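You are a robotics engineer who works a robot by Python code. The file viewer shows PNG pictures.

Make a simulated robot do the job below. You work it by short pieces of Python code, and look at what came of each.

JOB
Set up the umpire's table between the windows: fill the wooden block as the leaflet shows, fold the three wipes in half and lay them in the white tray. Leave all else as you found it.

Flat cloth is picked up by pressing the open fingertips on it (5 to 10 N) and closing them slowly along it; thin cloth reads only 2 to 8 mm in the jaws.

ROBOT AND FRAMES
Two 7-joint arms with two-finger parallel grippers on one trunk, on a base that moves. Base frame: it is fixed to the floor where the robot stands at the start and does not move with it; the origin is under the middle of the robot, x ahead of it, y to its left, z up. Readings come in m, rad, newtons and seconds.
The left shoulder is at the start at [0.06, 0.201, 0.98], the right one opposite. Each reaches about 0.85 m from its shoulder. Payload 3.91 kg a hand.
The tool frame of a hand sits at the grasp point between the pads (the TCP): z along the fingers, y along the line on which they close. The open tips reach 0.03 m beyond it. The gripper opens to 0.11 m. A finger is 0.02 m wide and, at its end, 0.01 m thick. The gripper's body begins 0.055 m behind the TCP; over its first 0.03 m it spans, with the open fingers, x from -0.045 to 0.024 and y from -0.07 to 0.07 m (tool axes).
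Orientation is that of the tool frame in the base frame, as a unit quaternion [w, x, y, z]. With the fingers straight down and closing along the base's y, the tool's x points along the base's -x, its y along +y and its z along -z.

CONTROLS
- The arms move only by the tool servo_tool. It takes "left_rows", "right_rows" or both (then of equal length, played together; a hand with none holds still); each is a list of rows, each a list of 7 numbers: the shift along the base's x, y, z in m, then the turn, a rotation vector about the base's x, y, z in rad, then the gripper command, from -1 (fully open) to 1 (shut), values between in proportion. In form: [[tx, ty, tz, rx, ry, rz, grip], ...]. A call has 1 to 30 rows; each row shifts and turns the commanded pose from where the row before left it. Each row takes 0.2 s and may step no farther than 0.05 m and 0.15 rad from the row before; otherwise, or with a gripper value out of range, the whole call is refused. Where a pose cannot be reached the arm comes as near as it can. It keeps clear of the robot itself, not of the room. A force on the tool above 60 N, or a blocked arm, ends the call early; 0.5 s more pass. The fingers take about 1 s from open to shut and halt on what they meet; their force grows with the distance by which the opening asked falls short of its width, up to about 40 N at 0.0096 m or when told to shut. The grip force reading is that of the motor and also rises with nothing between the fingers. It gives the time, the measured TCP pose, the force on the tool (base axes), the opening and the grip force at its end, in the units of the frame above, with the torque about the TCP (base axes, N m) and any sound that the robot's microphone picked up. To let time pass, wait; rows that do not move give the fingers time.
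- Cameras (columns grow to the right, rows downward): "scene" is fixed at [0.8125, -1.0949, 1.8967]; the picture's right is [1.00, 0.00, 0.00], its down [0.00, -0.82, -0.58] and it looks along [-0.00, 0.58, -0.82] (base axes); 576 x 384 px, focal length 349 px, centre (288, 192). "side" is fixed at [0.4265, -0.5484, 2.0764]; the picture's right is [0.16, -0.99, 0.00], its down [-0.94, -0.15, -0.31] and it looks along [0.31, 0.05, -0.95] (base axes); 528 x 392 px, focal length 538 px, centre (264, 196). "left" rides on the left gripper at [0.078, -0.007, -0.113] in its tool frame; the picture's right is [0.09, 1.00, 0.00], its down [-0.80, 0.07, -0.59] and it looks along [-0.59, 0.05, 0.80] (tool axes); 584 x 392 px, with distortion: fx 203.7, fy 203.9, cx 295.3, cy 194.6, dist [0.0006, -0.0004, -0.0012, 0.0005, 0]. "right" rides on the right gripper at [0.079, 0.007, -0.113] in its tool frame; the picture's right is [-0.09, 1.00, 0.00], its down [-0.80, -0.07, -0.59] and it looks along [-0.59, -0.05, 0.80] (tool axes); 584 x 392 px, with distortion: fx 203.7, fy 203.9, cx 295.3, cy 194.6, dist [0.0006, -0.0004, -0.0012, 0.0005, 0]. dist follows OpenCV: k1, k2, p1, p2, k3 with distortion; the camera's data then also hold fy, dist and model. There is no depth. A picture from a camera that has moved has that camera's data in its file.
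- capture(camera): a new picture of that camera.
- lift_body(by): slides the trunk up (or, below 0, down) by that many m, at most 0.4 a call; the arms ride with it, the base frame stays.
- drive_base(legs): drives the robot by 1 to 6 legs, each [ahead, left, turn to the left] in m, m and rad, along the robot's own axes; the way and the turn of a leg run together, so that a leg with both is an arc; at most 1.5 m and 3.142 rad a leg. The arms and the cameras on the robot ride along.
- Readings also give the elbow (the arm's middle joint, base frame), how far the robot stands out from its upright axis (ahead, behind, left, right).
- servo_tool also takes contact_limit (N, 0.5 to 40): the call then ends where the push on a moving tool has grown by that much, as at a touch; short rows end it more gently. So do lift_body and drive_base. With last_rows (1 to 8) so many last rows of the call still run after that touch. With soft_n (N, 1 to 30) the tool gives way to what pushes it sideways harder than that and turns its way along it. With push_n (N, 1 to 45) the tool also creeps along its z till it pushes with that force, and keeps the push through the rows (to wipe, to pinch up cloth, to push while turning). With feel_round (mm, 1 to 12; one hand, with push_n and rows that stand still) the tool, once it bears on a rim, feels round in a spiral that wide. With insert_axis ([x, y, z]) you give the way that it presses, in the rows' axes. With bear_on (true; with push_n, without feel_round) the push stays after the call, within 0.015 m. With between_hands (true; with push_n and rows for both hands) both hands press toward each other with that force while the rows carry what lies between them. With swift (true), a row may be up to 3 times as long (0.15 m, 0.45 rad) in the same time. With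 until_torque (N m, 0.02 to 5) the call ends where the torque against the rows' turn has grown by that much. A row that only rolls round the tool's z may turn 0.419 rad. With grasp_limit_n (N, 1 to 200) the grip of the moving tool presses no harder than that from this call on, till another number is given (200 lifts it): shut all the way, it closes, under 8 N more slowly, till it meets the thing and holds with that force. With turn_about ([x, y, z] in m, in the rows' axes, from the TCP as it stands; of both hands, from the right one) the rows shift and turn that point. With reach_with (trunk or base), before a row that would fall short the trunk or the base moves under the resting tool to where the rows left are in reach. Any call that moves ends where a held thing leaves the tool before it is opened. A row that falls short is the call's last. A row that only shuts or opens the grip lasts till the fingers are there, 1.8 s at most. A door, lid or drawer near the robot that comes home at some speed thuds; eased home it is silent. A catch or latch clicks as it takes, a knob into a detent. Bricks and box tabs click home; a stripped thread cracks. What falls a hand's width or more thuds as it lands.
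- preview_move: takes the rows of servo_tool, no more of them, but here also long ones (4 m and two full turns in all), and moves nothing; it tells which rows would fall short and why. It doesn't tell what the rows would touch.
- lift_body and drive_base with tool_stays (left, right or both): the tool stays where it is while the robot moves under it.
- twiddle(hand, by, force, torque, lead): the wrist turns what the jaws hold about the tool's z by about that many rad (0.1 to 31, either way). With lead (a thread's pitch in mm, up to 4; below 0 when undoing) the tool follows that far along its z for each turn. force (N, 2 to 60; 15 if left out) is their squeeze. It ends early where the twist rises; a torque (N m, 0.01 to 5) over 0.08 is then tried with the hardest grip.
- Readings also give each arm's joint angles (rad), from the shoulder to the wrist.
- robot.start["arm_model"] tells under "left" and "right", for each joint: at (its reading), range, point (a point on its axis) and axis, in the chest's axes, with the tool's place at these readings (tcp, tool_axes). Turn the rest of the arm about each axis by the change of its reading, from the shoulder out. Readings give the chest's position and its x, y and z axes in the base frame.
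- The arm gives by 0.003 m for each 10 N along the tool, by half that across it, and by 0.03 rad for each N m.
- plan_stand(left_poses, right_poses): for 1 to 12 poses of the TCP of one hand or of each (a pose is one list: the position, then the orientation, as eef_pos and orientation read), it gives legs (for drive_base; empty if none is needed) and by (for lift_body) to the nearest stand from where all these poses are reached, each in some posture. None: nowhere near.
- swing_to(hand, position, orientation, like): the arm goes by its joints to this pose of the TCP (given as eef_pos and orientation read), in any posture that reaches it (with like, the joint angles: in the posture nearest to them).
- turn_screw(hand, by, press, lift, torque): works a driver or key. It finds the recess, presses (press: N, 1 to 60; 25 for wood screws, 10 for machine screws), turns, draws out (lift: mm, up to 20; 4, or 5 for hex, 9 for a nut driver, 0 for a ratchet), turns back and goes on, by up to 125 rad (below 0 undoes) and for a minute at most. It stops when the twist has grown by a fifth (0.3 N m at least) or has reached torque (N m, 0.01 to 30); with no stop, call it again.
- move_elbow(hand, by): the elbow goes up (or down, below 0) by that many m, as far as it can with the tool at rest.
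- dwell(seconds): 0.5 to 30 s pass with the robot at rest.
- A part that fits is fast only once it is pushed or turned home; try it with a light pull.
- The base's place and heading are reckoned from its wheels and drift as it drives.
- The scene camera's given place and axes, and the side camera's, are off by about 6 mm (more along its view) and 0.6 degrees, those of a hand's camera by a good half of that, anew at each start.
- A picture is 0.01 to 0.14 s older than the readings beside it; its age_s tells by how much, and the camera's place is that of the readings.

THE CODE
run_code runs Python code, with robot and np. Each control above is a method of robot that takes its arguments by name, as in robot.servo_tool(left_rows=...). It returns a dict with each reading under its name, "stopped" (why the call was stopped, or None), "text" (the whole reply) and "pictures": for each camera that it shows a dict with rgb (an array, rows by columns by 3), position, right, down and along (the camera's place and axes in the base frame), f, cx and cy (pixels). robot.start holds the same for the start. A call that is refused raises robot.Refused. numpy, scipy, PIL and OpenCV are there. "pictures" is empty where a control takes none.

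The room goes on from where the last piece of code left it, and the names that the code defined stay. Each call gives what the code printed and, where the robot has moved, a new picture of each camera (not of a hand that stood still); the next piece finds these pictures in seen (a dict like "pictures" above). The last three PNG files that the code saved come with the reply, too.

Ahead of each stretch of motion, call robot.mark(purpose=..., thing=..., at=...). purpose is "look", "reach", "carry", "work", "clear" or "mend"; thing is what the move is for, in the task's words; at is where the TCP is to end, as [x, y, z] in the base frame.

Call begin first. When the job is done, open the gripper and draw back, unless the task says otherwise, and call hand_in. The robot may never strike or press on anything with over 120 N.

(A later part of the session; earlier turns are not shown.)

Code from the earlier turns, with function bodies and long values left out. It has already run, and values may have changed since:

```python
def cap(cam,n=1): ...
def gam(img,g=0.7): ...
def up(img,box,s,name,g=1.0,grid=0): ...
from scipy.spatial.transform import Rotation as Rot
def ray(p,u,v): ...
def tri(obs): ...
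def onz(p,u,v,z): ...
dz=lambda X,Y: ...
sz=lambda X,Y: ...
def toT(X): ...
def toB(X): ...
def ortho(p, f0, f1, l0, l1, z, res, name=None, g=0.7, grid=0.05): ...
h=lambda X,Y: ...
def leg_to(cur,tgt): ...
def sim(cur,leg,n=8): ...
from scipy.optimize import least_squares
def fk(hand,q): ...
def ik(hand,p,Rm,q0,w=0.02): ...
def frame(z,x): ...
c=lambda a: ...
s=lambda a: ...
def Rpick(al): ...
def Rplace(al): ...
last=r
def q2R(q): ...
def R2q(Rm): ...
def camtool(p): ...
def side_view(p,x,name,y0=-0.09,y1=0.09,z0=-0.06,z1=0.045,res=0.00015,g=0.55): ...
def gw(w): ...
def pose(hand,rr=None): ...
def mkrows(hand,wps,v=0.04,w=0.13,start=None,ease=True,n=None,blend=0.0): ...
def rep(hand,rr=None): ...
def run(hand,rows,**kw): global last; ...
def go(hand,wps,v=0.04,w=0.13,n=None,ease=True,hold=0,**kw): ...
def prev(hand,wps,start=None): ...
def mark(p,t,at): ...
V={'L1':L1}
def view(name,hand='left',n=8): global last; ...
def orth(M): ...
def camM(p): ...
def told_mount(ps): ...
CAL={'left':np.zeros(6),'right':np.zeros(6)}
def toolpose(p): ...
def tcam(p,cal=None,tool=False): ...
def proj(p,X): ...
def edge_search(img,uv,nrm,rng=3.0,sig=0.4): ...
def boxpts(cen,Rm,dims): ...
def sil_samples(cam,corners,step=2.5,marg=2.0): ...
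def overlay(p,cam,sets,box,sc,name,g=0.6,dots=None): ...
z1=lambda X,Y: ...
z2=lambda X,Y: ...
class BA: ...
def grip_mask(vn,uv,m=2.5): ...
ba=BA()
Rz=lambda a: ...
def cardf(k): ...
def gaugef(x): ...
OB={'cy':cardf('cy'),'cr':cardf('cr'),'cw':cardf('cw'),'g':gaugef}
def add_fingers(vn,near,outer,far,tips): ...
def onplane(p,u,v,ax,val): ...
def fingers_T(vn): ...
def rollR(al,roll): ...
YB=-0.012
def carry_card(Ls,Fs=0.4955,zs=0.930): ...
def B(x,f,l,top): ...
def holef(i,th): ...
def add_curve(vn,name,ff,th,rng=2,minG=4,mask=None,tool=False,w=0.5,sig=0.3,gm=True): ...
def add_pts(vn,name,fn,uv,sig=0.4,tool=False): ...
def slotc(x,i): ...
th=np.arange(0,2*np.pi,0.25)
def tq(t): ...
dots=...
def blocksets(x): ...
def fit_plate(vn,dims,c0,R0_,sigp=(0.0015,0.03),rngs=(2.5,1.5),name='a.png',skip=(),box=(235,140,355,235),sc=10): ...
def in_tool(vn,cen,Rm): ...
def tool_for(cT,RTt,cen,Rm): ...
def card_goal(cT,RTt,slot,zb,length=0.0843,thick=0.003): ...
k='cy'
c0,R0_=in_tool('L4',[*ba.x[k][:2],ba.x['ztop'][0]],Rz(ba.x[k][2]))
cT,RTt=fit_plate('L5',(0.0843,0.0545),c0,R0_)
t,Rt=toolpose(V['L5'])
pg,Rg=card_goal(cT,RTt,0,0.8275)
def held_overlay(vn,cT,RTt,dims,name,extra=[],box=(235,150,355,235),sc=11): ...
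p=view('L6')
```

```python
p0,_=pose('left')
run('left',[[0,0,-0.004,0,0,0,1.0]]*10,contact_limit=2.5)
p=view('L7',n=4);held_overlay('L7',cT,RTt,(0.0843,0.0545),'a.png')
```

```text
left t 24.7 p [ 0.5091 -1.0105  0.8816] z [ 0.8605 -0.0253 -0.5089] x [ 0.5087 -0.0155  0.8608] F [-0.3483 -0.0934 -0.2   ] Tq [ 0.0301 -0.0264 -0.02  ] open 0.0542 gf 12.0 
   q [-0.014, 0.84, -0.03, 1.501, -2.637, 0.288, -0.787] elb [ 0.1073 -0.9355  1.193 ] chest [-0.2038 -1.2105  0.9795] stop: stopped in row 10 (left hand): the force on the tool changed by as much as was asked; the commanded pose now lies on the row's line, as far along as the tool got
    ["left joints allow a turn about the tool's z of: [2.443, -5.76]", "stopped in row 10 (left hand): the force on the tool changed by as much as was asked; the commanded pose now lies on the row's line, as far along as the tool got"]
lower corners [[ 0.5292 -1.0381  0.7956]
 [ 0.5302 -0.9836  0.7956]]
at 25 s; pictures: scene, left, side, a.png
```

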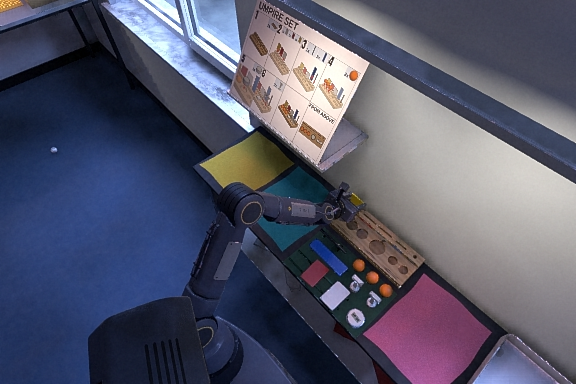

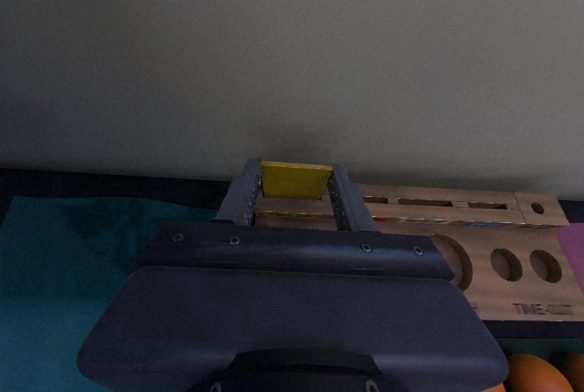

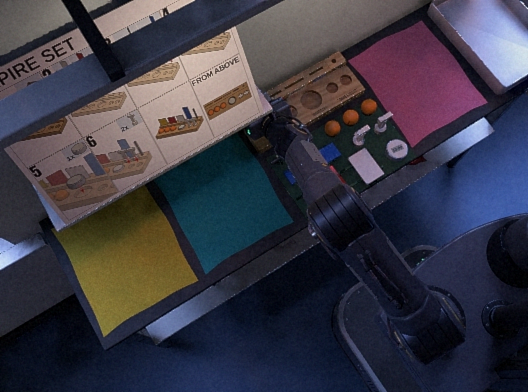

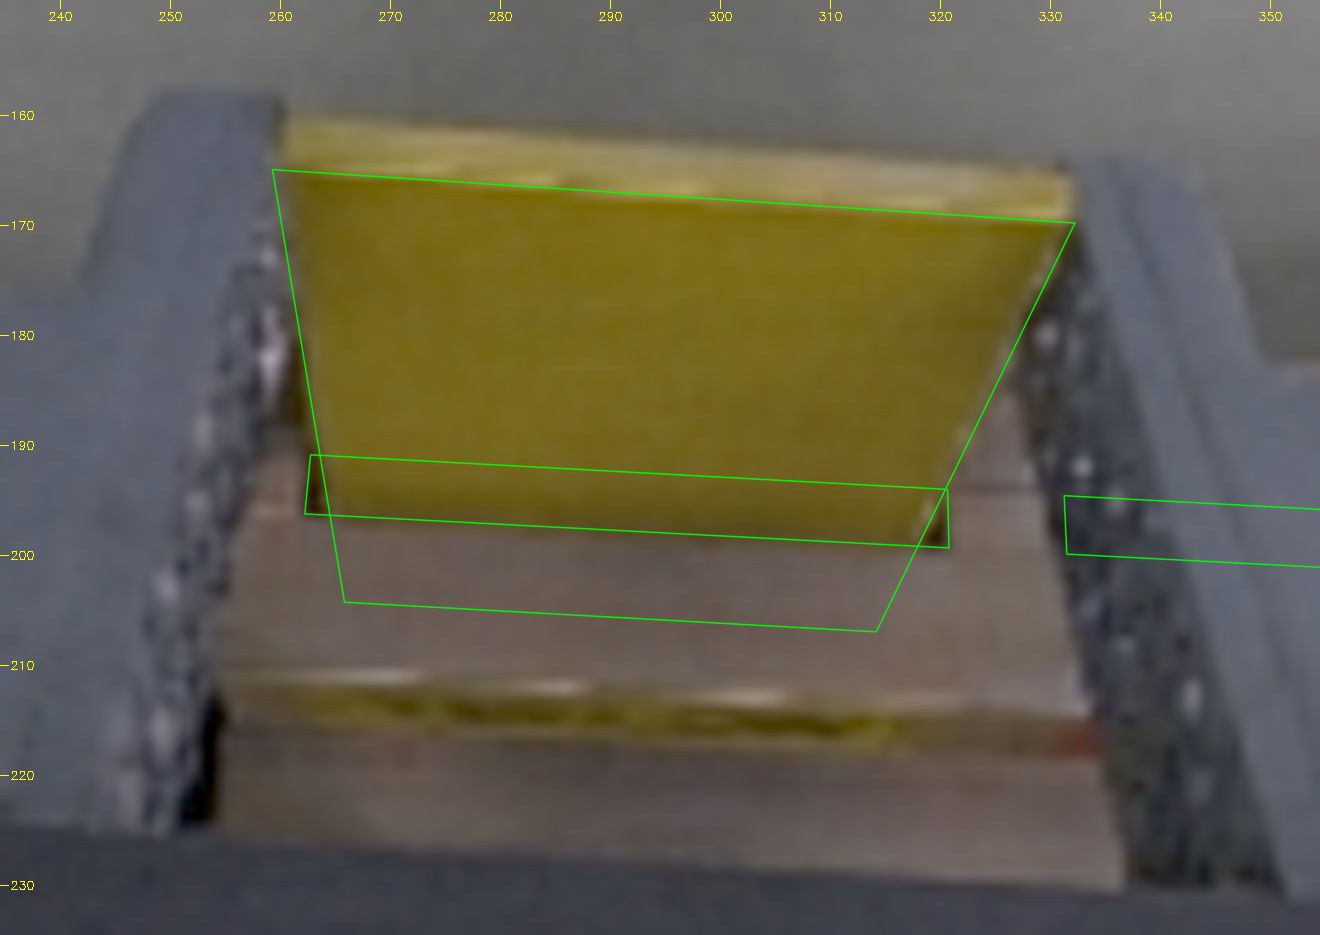

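```python
def release_back(w,thing):
    p0,R0_=pose('left');mark('clear',thing,p0-R0_[:,2]*0.035)
    run('left',[[0,0,0,0,0,0,gw(w)]])
    return p0,R0_
def to_card(k,name,w=0.068):
    p0,R0_=pose('left');x=ba.x[k];Fg=0.2055 if k=='cr' else 0.204;Lg=x[1]+x[2]*(Fg-x[0]);Rg_=Rz(x[2])@Rpick(60);Y=Rz(YB)
    mark('reach',name,[Fg,Lg,0.8175])
    go('left',[(p0-R0_[:,2]*0.035,R0_,None,0.02),([0.39,p0[1]*0.7+Lg*0.3,0.935],Y@rollR(37,140),gw(w)),([0.29,(p0[1]+Lg*3)/4,0.935],Y@rollR(45,90),None),([0.21,Lg,0.895],Y@rollR(54,35),None),([Fg-0.012,Lg-0.012*x[2],0.84],Rg_,None)],w=0.14)
    return np.array([Fg,Lg,0.8175]),Rg_
release_back(0.061,'yellow card')
pg,Rg=to_card('cr','red card')
p=view('L8',n=6);overlay(p,tcam(p),[(OB[k](ba.x),True) for k in('cr','cw','g')]+fingers_T('L8'),(150,110,380,240),6,'a.png')
```

```text
left t 25.4 p [ 0.5093 -1.0102  0.8818] z [ 0.8595 -0.0234 -0.5106] x [ 0.5103 -0.0174  0.8598] F [-0.2163  0.0569 -0.5   ] Tq [ 0.015  -0.0132 -0.03  ] open 0.0613 gf 0.1 
   q [-0.014, 0.84, -0.033, 1.499, -2.635, 0.284, -0.789] elb [ 0.1066 -0.9362  1.193 ] chest [-0.2038 -1.2105  0.9795] stop: None
    ["left joints allow a turn about the tool's z of: [2.443, -5.76]"]
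left t 31.1 p [ 0.1929 -1.0863  0.8395] z [ 0.5     0.0177 -0.8659] x [-0.8651 -0.0358 -0.5003] F [-0.4051 -0.3096 -0.3   ] Tq [ 0.0658 -0.0312  0.02  ] open 0.0673 gf 0.0 
   q [-0.115, 0.473, 0.276, 2.354, -1.742, 0.614, 1.925] elb [ 0.0087 -0.9234  1.269 ] chest [-0.2044 -1.2104  0.9798] stop: None
    ["left joints allow a turn about the tool's z of: [4.887, -1.047]"]
at 31 s; pictures: scene, left, side, a.png
```

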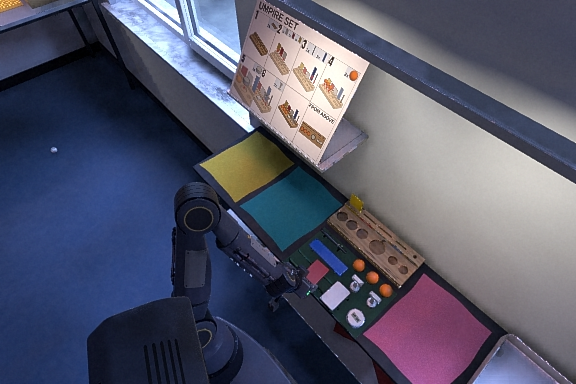

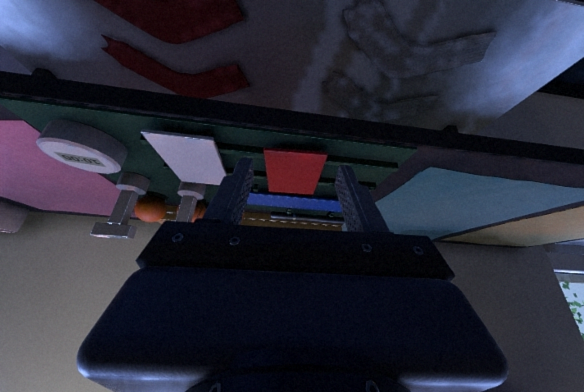

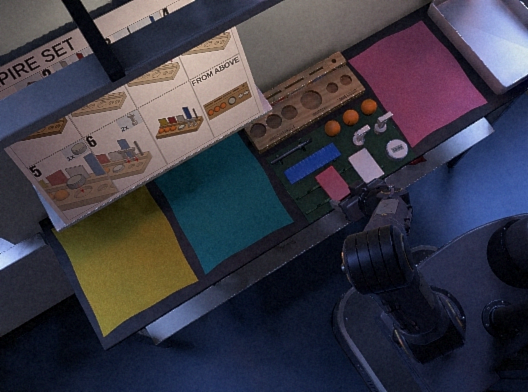

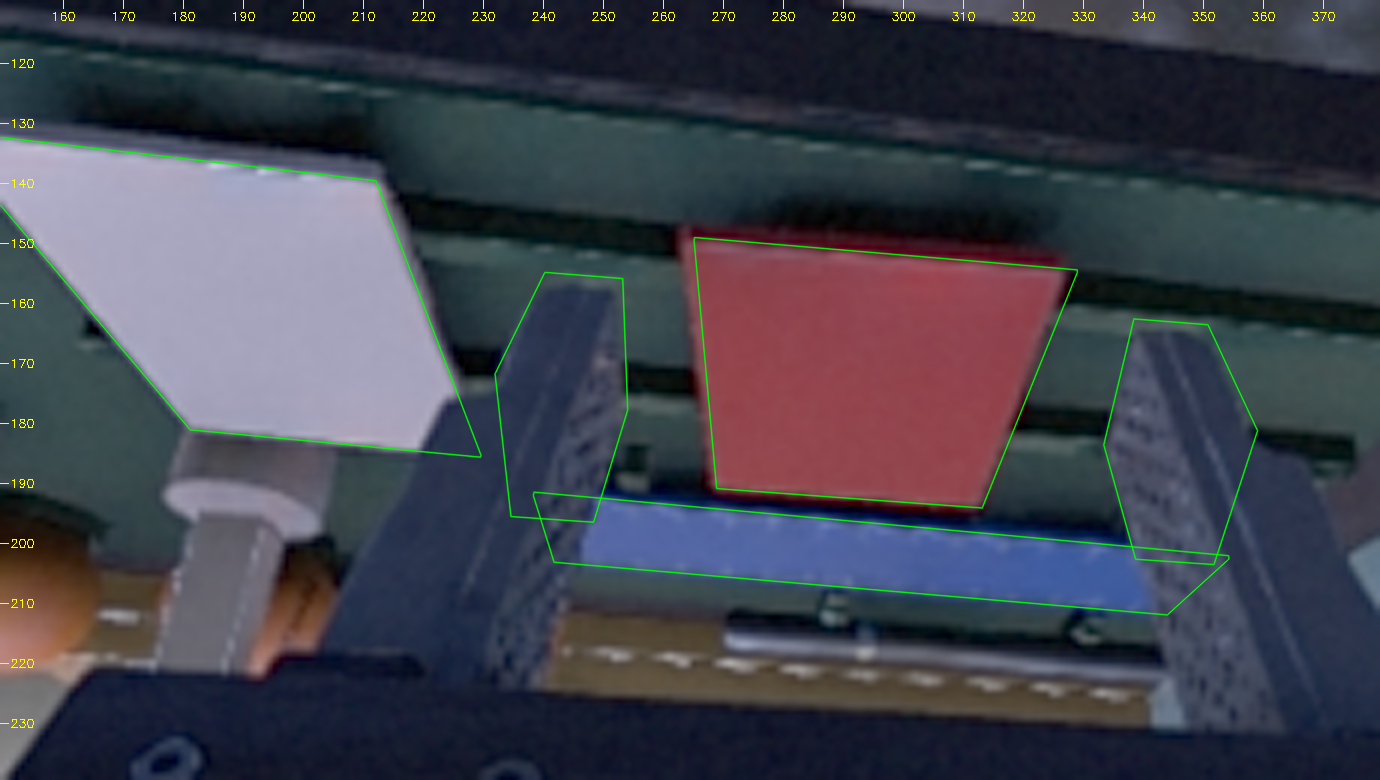

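```python
def refit_card(vn,k):
    b2=BA();b2.x={kk:v.copy() for kk,v in ba.x.items()};b2.par(k,ba.x[k],[0.002,0.003,0.03])
    for rg in(3,1.5): b2.add_sil(vn,k,OB[k],rg);b2.solve(free=[k],verbose=False)
    print(k,ba.x[k],'->',b2.x[k]);return b2.x[k]
def pick_card(xk,Fg,name,slot,vn):
    Lg=xk[1]+xk[2]*(Fg-xk[0]);Rg_=Rz(xk[2])@Rpick(60)
    go('left',[([Fg,Lg,0.8175],Rg_,gw(0.062))],v=0.006)
    run('left',[[0,0,0,0,0,0,1.0]],grasp_limit_n=15)
    assert 0.052<last['left_opening']<0.056
    view(vn,n=4)
    t,Rt=toolpose(V[vn]);cen=np.array([xk[0],t[1]+xk[2]*(xk[0]-t[0]),ba.x['ztop'][0]])
    c0,R0_=in_tool(vn,cen,Rz(xk[2]))
    cT,RTt=fit_plate(vn,(0.0843,0.0545),c0,R0_,name='a.png')
    pg,Rg=card_goal(cT,RTt,slot,0.8295)
    p0,Rp=pose('left');Y=Rz(YB);Ls=pg[1]
    mark('carry',name,pg-[0,0,0.034])
    go('left',[(p0+[0.003,0,0.03],Rp,None,0.02),([0.24,p0[1]*0.75+Ls*0.25,0.91],Y@rollR(53,40),None),([0.31,(p0[1]+Ls)/2,0.945],Y@rollR(45,90),None),([0.41,Ls,0.955],Y@rollR(36,148),None),(pg+[-0.02,0,0.02],Rg,None),(pg,Rg,None,0.012)],w=0.14)
    return cT,RTt
xk=refit_card('L8','cr')
cT,RTt=pick_card(xk,0.2055,'red card',1,'L9')
view('L10');cT,RTt=fit_plate('L10',(0.0843,0.0545),cT,RTt,name=None);held_overlay('L10',cT,RTt,(0.0843,0.0545),'b.png',box=(215,150,375,235),sc=9);up(V['L10'],(215,150,375,235),9,'c.png',0.6,10)
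```

```text
cr [ 0.2497 -1.0832  0.0366] -> [ 0.2501 -1.0844  0.0473]
left t 32.8 p [ 0.2049 -1.0868  0.8186] z [ 0.499   0.0213 -0.8664] x [-0.8655 -0.0395 -0.4994] F [-1.8143  0.6621  1.9   ] Tq [-0.0583  0.0246 -0.06  ] open 0.0612 gf 0.1 
   q [-0.094, 0.564, 0.257, 2.321, -1.857, 0.625, 2.009] elb [ 0.0352 -0.9281  1.254 ] chest [-0.2046 -1.2105  0.9798] stop: None
    ["left joints allow a turn about the tool's z of: [6.109, -1.047]"]
left t 34.1 p [ 0.2052 -1.0872  0.8187] z [ 0.5018  0.0177 -0.8648] x [-0.864  -0.0385 -0.5021] F [-0.33   -0.3756  1.    ] Tq [ 0.0159 -0.0273 -0.02  ] open 0.0542 gf 11.5 
   q [-0.091, 0.562, 0.258, 2.323, -1.866, 0.625, 2.016] elb [ 0.0352 -0.9267  1.254 ] chest [-0.2044 -1.2107  0.9798] stop: None
    ["left joints allow a turn about the tool's z of: [6.109, -1.047]"]
fit [-0.0008 -0.0004  0.001   0.0009 -0.016   0.0065]
left t 40.7 p [ 0.5061 -1.0804  0.9166] z [ 0.8735 -0.0143 -0.4867] x [ 0.4867 -0.0044  0.8736] F [-0.3483 -0.0934 -0.7   ] Tq [ 0.0225 -0.0198 -0.01  ] open 0.0542 gf 11.9 
   q [-0.131, 0.831, 0.042, 1.497, -2.257, 0.405, -1.107] elb [ 0.1034 -0.9627  1.204 ] chest [-0.2038 -1.2106  0.9792] stop: None
    ["left joints allow a turn about the tool's z of: [2.793, -5.585]"]
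fit [-0.0016  0.0003  0.0011  0.0138 -0.0077 -0.0027]
lower corners [[ 0.529  -1.1078  0.8266]
 [ 0.5294 -1.0533  0.8268]]
at 41 s; pictures: scene, left, side, a.png, b.png, c.png
```

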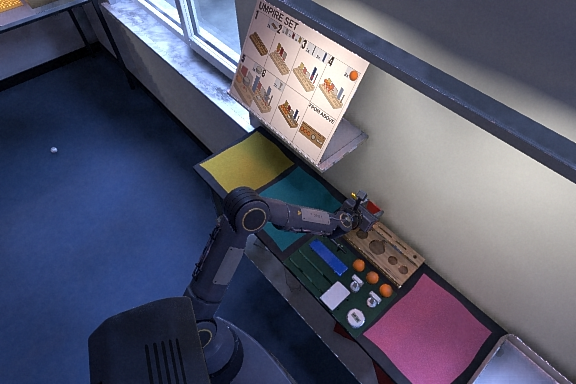

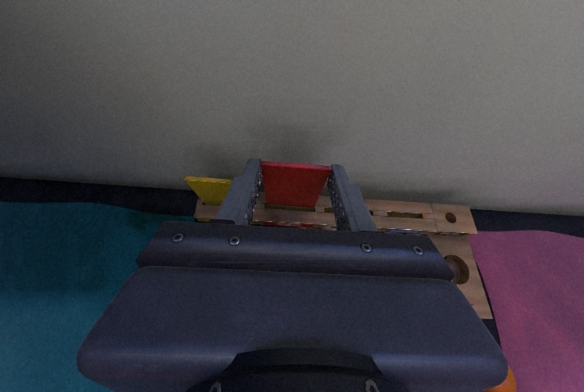

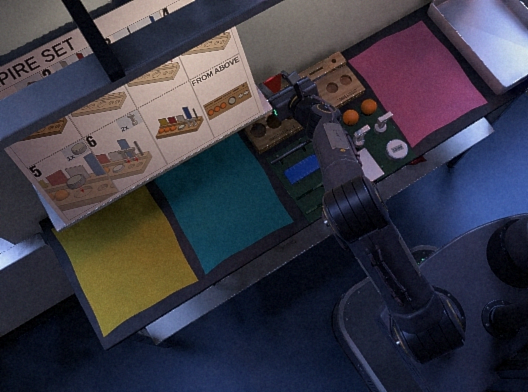

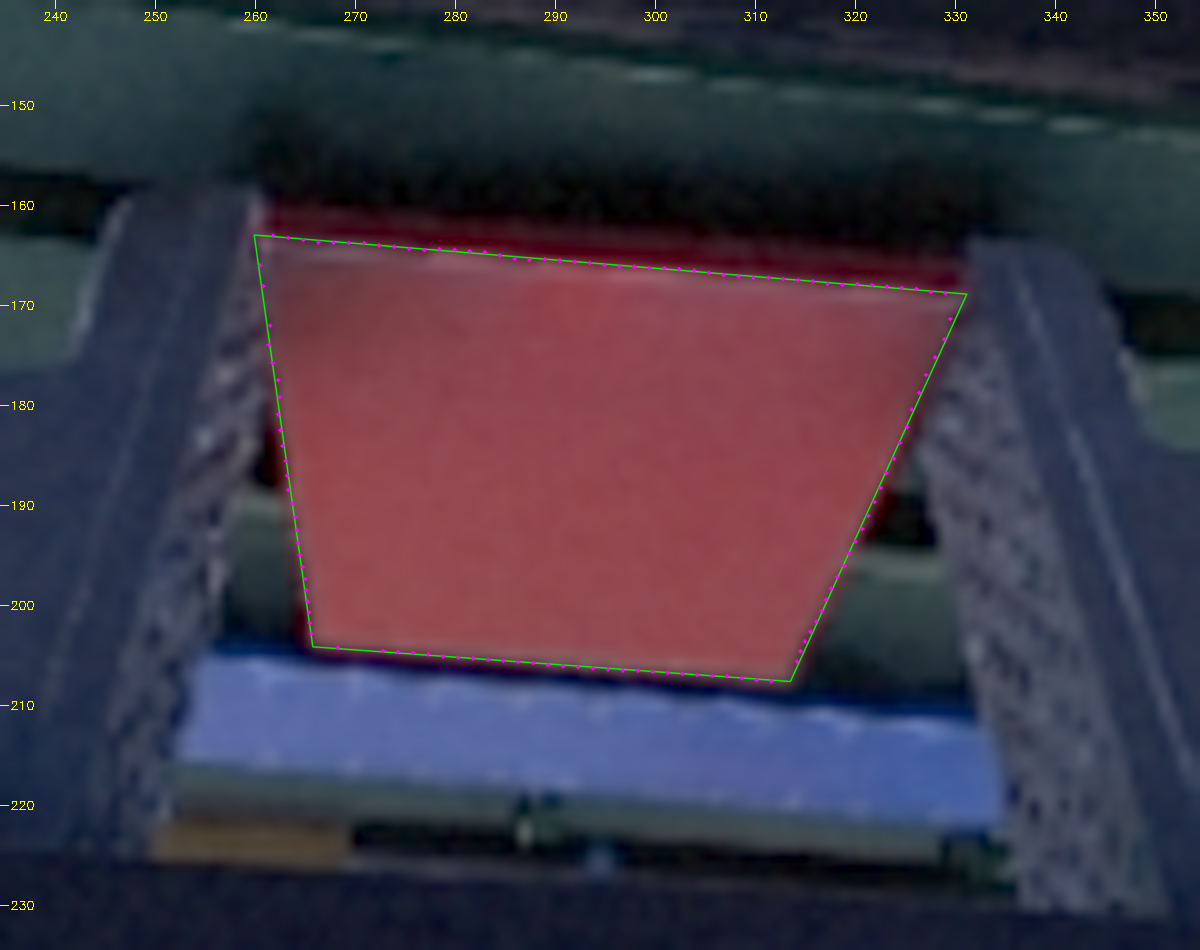

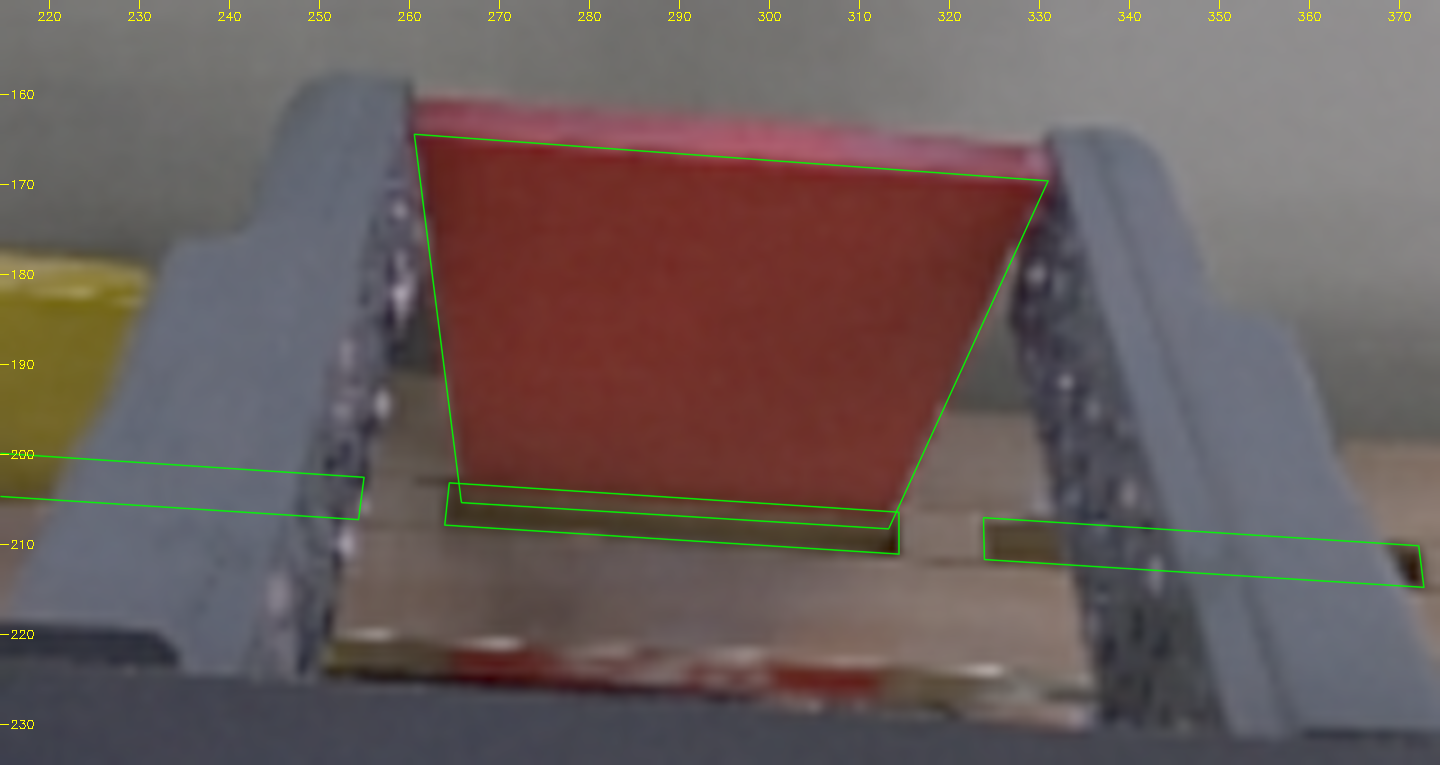

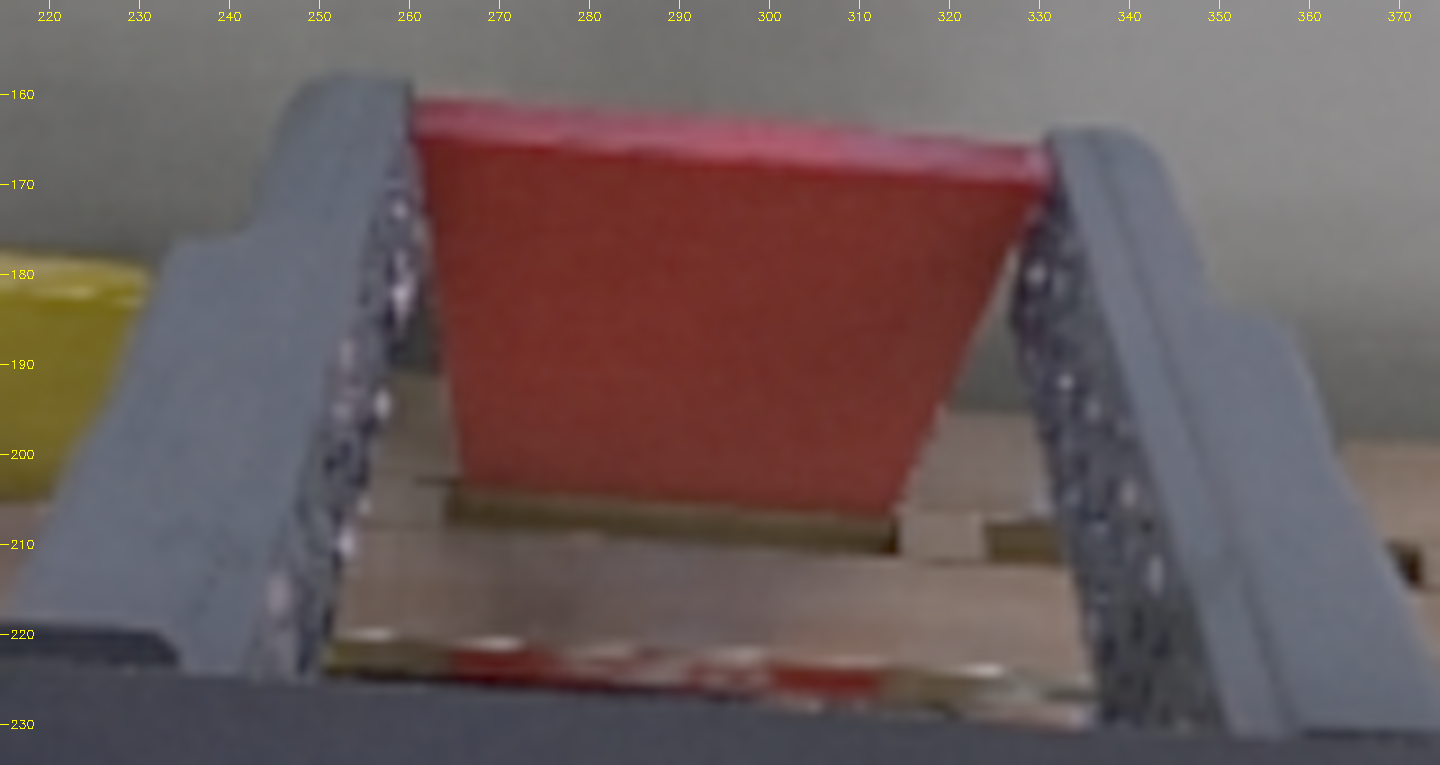

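```python
t,Rt=toolpose(V['L9']);c0,R0_=in_tool('L9',[xk[0],t[1]+xk[2]*(xk[0]-t[0]),ba.x['ztop'][0]],Rz(xk[2]))
cT,RTt=fit_plate('L9',(0.0843,0.0545),c0,R0_,name=None)
held_overlay('L10',cT,RTt,(0.0843,0.0545),None)
def insert_card(cT,RTt,slot,length=0.0843,thick=0.003,zb=0.8255):
    pg,Rg=card_goal(cT,RTt,slot,zb,length,thick);print(pg,pose('left')[0])
    rows=mkrows('left',[(pg,Rg,None)],v=0.003,ease=False)+[[0,0,-0.004,0,0,0,1.0]]*10
    run('left',rows,contact_limit=2.5)
    t,Rt=pose('left');print('bottom',t+Rt@(cT+RTt[:,0]*length/2))
insert_card(cT,RTt,1)
```

```text
fit [-0.0008 -0.0004  0.001   0.0009 -0.016   0.0065]
lower corners [[ 0.529  -1.1078  0.8287]
 [ 0.5302 -1.0533  0.8286]]
[ 0.5051 -1.0805  0.9135] [ 0.5061 -1.0804  0.9166]
left t 43.5 p [ 0.505  -1.0807  0.8834] z [ 0.8738 -0.0066 -0.4863] x [ 0.4863 -0.0038  0.8738] F [ 0.0843 -0.2071  0.1   ] Tq [ 0.0339  0.0235 -0.01  ] open 0.0542 gf 11.5 
   q [-0.079, 0.895, 0.091, 1.508, -2.386, 0.471, -1.011] elb [ 0.1186 -0.9574  1.185 ] chest [-0.2038 -1.2106  0.9791] stop: stopped in row 12 (left hand): the force on the tool changed by as much as was asked; the commanded pose now lies on the row's line, as far along as the tool got
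    ["left joints allow a turn about the tool's z of: [2.793, -5.411]", "stopped in row 12 (left hand): the force on the tool changed by as much as was asked; the commanded pose now lies on the row's line, as far along as the tool got"]
bottom [ 0.5285 -1.0805  0.7955]
at 44 s; pictures: scene, left, side
```

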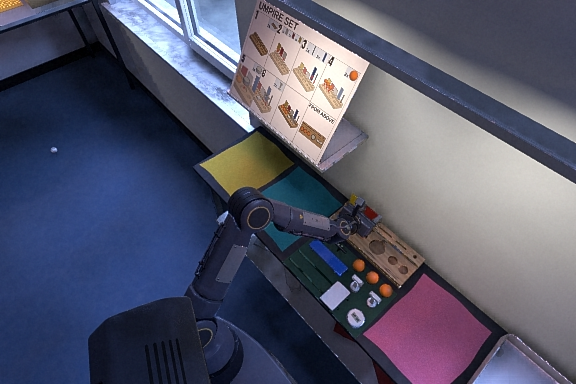

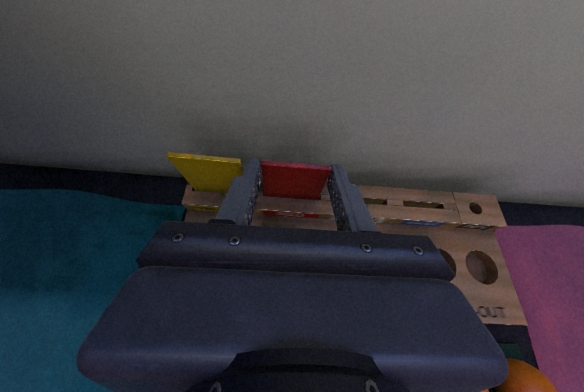

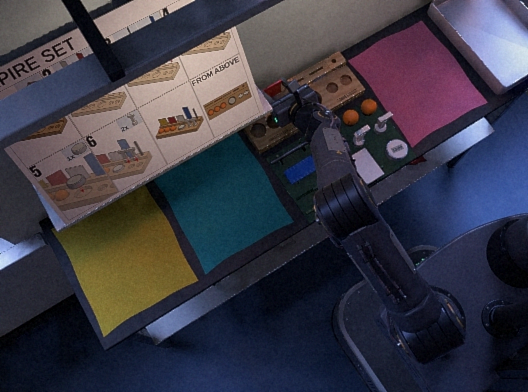

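```python
c1=ba.cam('L1',ba.x);c2=ba.cam('L2',ba.x)
up(V['L1'],(190,5,330,190),7,'a.png',0.6,10)
up(V['L2'],(0,80,220,220),7,'b.png',0.6,10)
up(V['L8'],(30,110,240,250),7,'c.png',0.6,10)
```

```text
at 44 s; pictures: a.png, b.png, c.png
```

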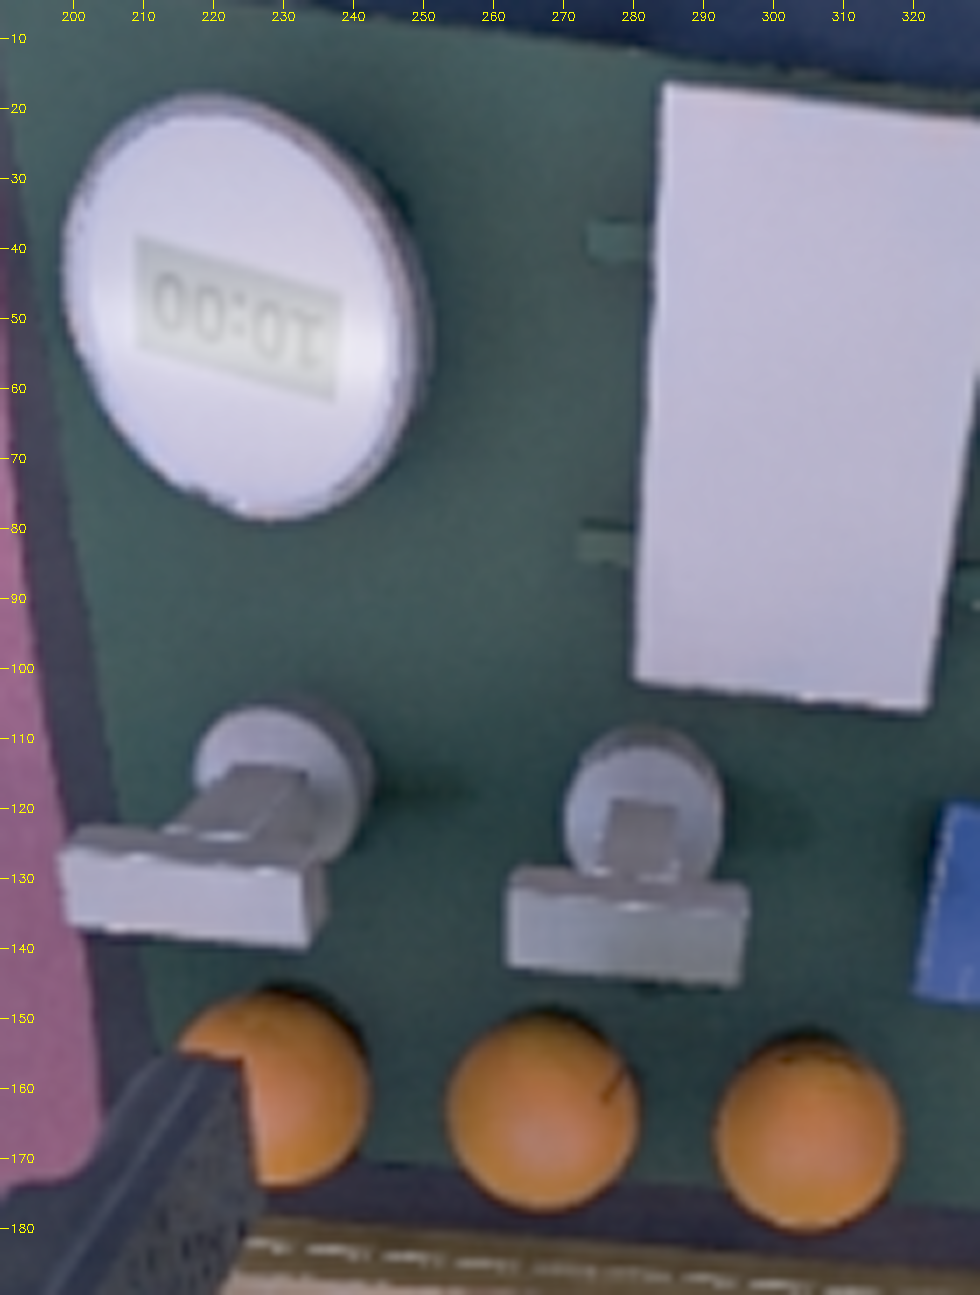

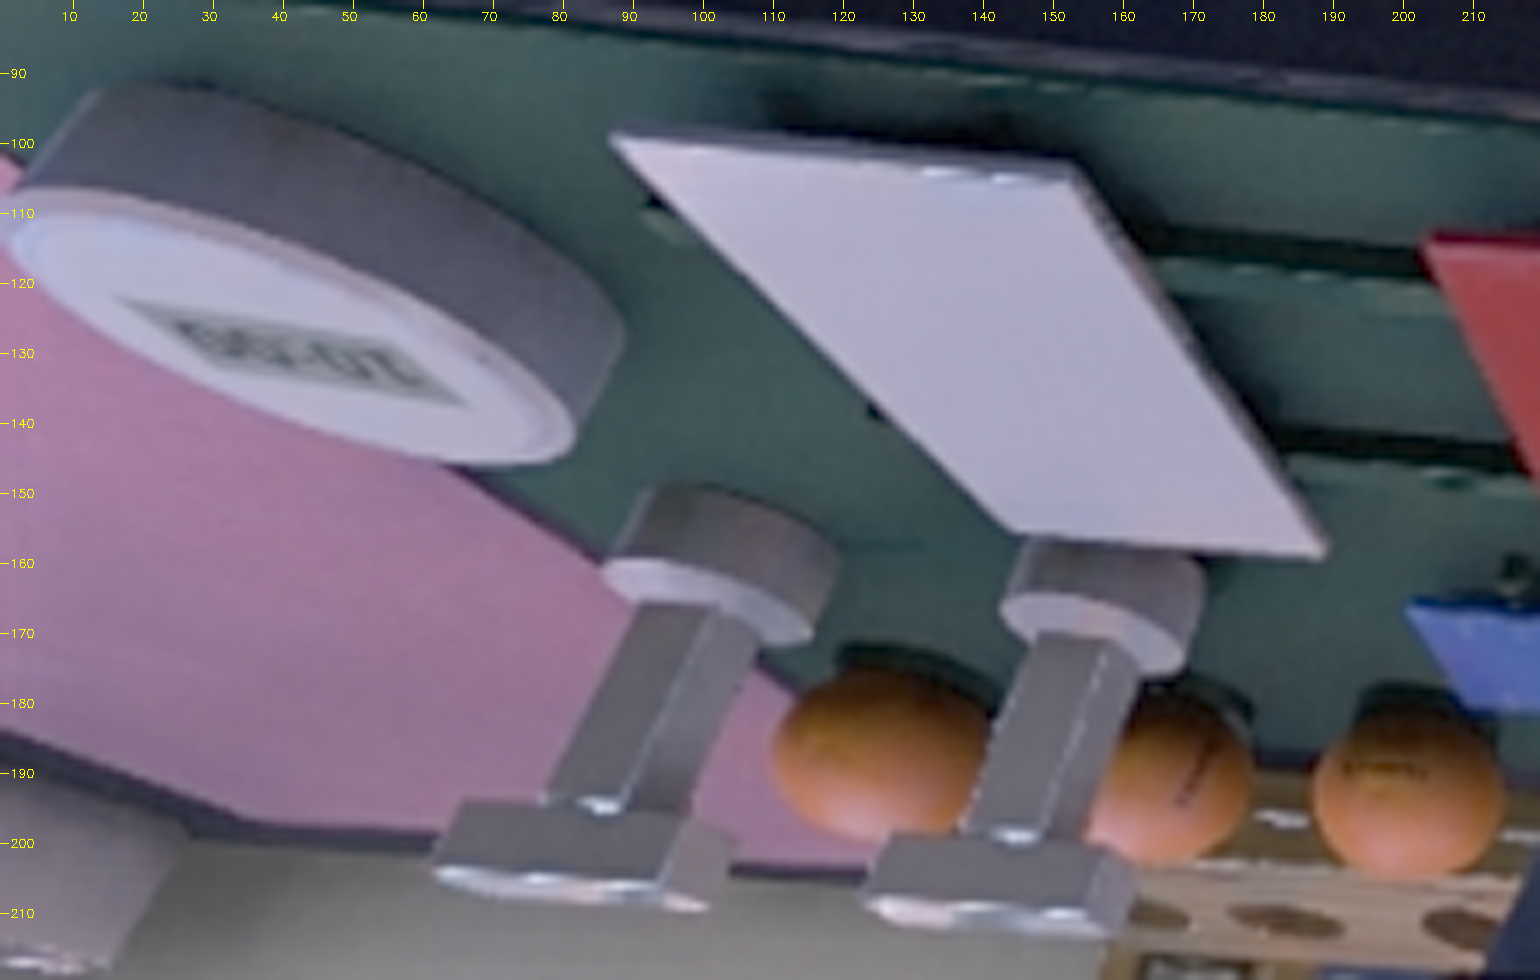

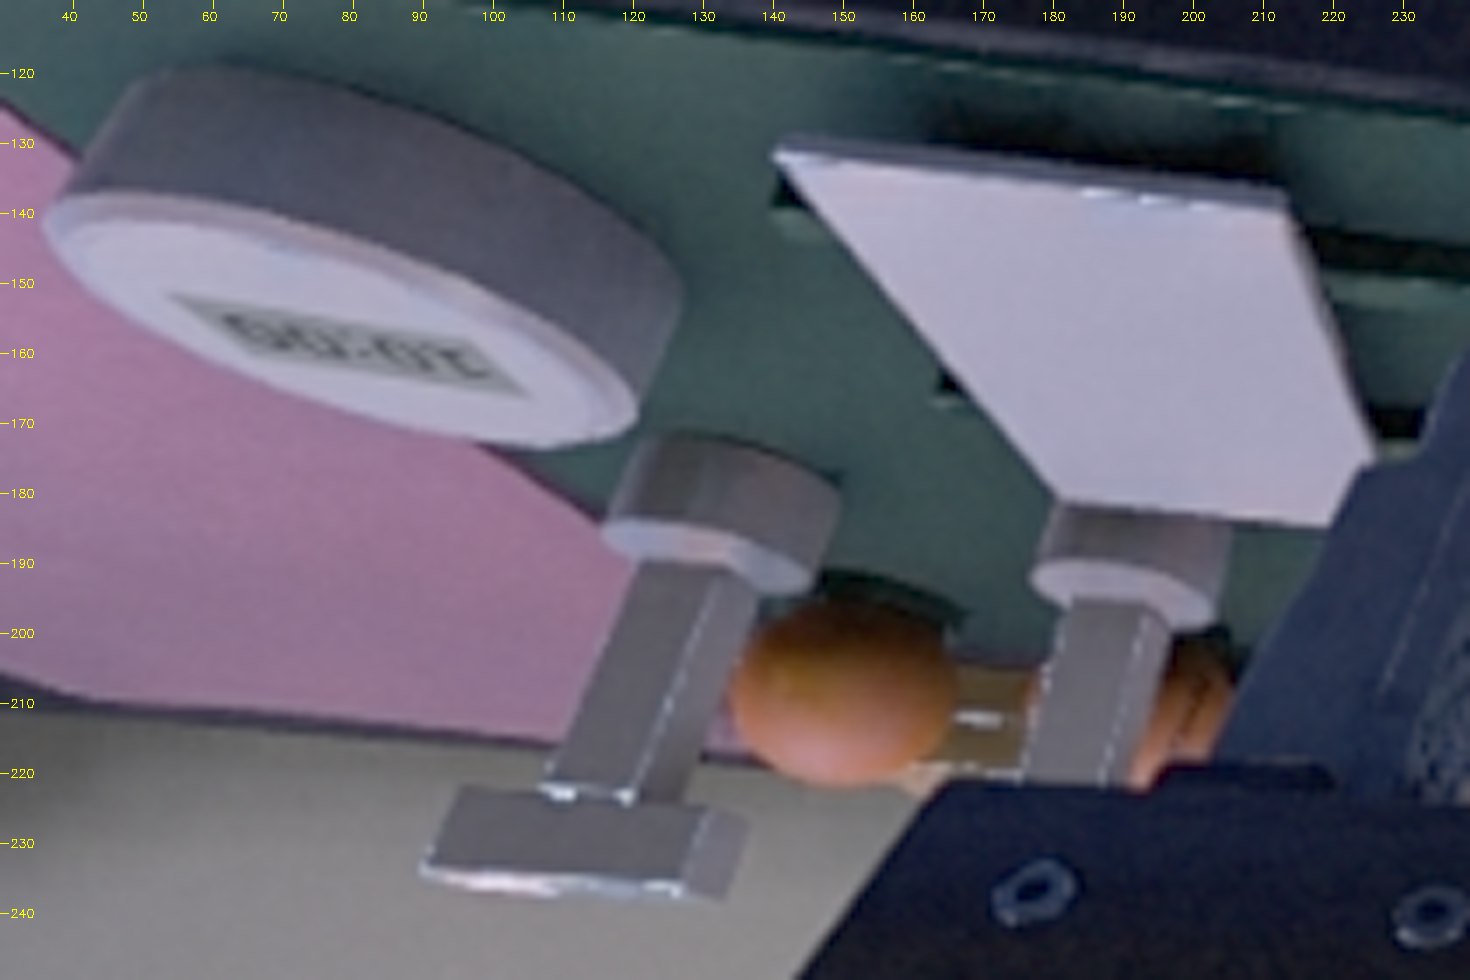

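```python
c8=tcam(V['L8'])
print('T1 top front L',tri([(c1,296.3,134.8),(c2,156.8,211.7)]),'\nT1 top front R',tri([(c1,261.8,132.6),(c2,122.6,207.8)]))
print('T2 top front L',tri([(c1,233.2,128.7),(c2,93.6,208.3),(c8,126.5,237.0)]),'\nT2 top front R',tri([(c1,197.8,126.3),(c2,60.8,204.6),(c8,89.0,234.2)]))
for nm,uv in {'T1 back L':(295.2,145.3),'T1 back R':(261.9,142.6),'T2 back L':(233.3,140),'T2 back R':(199.2,136.9)}.items(): print(nm,onz(c1,*uv,0.861))
print('T2 bar bottom',tri([(c1,235.3,125.2),(c2,98.6,197),(c8,130.7,225)]))
print('T2 stem base FL',tri([(c1,233.3,114.2),(c2,102.3,166.3),(c8,132.5,190.7)]),'T1',tri([(c1,286,119.3),(c2,157.5,171),(c8,193,195.8)]))
print('watch disp',tri([(c1,208.7,38.2),(c2,15.5,122),(c8,53.2,151.5)]),tri([(c1,237.5,62),(c2,67,137.7),(c8,105.5,166.3)]))
def sphf(vn,k):
    def ff(t):
        def fn(x):
            cm=ba.cam(vn,x);d=x[k]-cm['position'];D=np.linalg.norm(d);d=d/D;R_=x['br'][0]
            a=np.cross(d,cm['right']);a/=np.linalg.norm(a);b=np.cross(d,a)
            return x[k]-d*R_*R_/D+R_*np.sqrt(1-(R_/D)**2)*(np.cos(t)[:,None]*a+np.sin(t)[:,None]*b)
        return fn
    return ff
ba.par('br',[0.02],0.0005)
for k,L_ in(('b1',-1.1683),('b2',-1.2255),('b3',-1.283)): ba.par(k,[0.3745,L_,0.805])
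def circf(k,dz=0): return lambda t:(lambda x:np.stack([x[k][0]+x[k][3]*np.cos(t),x[k][1]+x[k][3]*np.sin(t),x[k][2]+0*t],1))
ba.par('wt',[0.240,-1.273,0.805,0.027]);ba.par('t1',[0.311,-1.2085,0.80,0.0145]);ba.par('t2',[0.311,-1.277,0.80,0.0145])
ba.par('dv_L8',np.zeros(6),[0.0005]*3+[0.0015]*3)
th=np.arange(0,2*np.pi,0.2)
sets=lambda vn:[(sphf(vn,k)(th)(ba.x),False) for k in('b1','b2','b3')]+[(circf(k)(th)(ba.x),False) for k in('wt','t1','t2')]
overlay(V['L1'],c1,sets('L1'),(190,5,330,190),5,'a.png');overlay(V['L2'],c2,sets('L2'),(0,80,220,220),5,'b.png')
up(V['L1'],(330,150,430,195),14,'c.png',0.55,10)
```

```text
T1 top front L (array([ 0.3069, -1.1864,  0.8604]), [np.float64(0.0014599818673874192), np.float64(0.0014599818673873754)]) 
T1 top front R (array([ 0.3074, -1.2258,  0.8587]), [np.float64(0.00017817902646067983), np.float64(0.00017817902646049185)])
T2 top front L (array([ 0.305 , -1.2564,  0.861 ]), [np.float64(0.00033594460554256983), np.float64(0.0013470118695421427), np.float64(0.001123473838719104)]) 
T2 top front R (array([ 0.3059, -1.2948,  0.8598]), [np.float64(0.00016306572776343437), np.float64(0.0006612452748269562), np.float64(0.0005262110693210236)])
T1 back L [ 0.318  -1.1877  0.861 ]
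T1 back R [ 0.3179 -1.2256  0.861 ]
T2 back L [ 0.3175 -1.2576  0.861 ]
T2 back R [ 0.3171 -1.295   0.861 ]
T2 bar bottom (array([ 0.3058, -1.2573,  0.847 ]), [np.float64(0.0003631071647487028), np.float64(0.0008384971757999291), np.float64(0.000546349889223735)])
T2 stem base FL (array([ 0.3055, -1.2693,  0.8056]), [np.float64(0.00022808894969610403), np.float64(0.00039825403847123234), np.float64(0.00018276495608406186)]) T1 (array([ 0.3063, -1.2005,  0.8057]), [np.float64(0.00025281524825020033), np.float64(0.0004827890422580673), np.float64(0.0003117072209402752)])
watch disp (array([ 0.2285, -1.2879,  0.8064]), [np.float64(0.0002987792291323155), np.float64(0.00019543272994868637), np.float64(0.00048533290630670324)]) (array([ 0.2472, -1.2593,  0.8062]), [np.float64(9.544636451347459e-05), np.float64(0.00011017773161934127), np.float64(0.0001572137206499359)])
at 44 s; pictures: a.png, b.png, c.png
```

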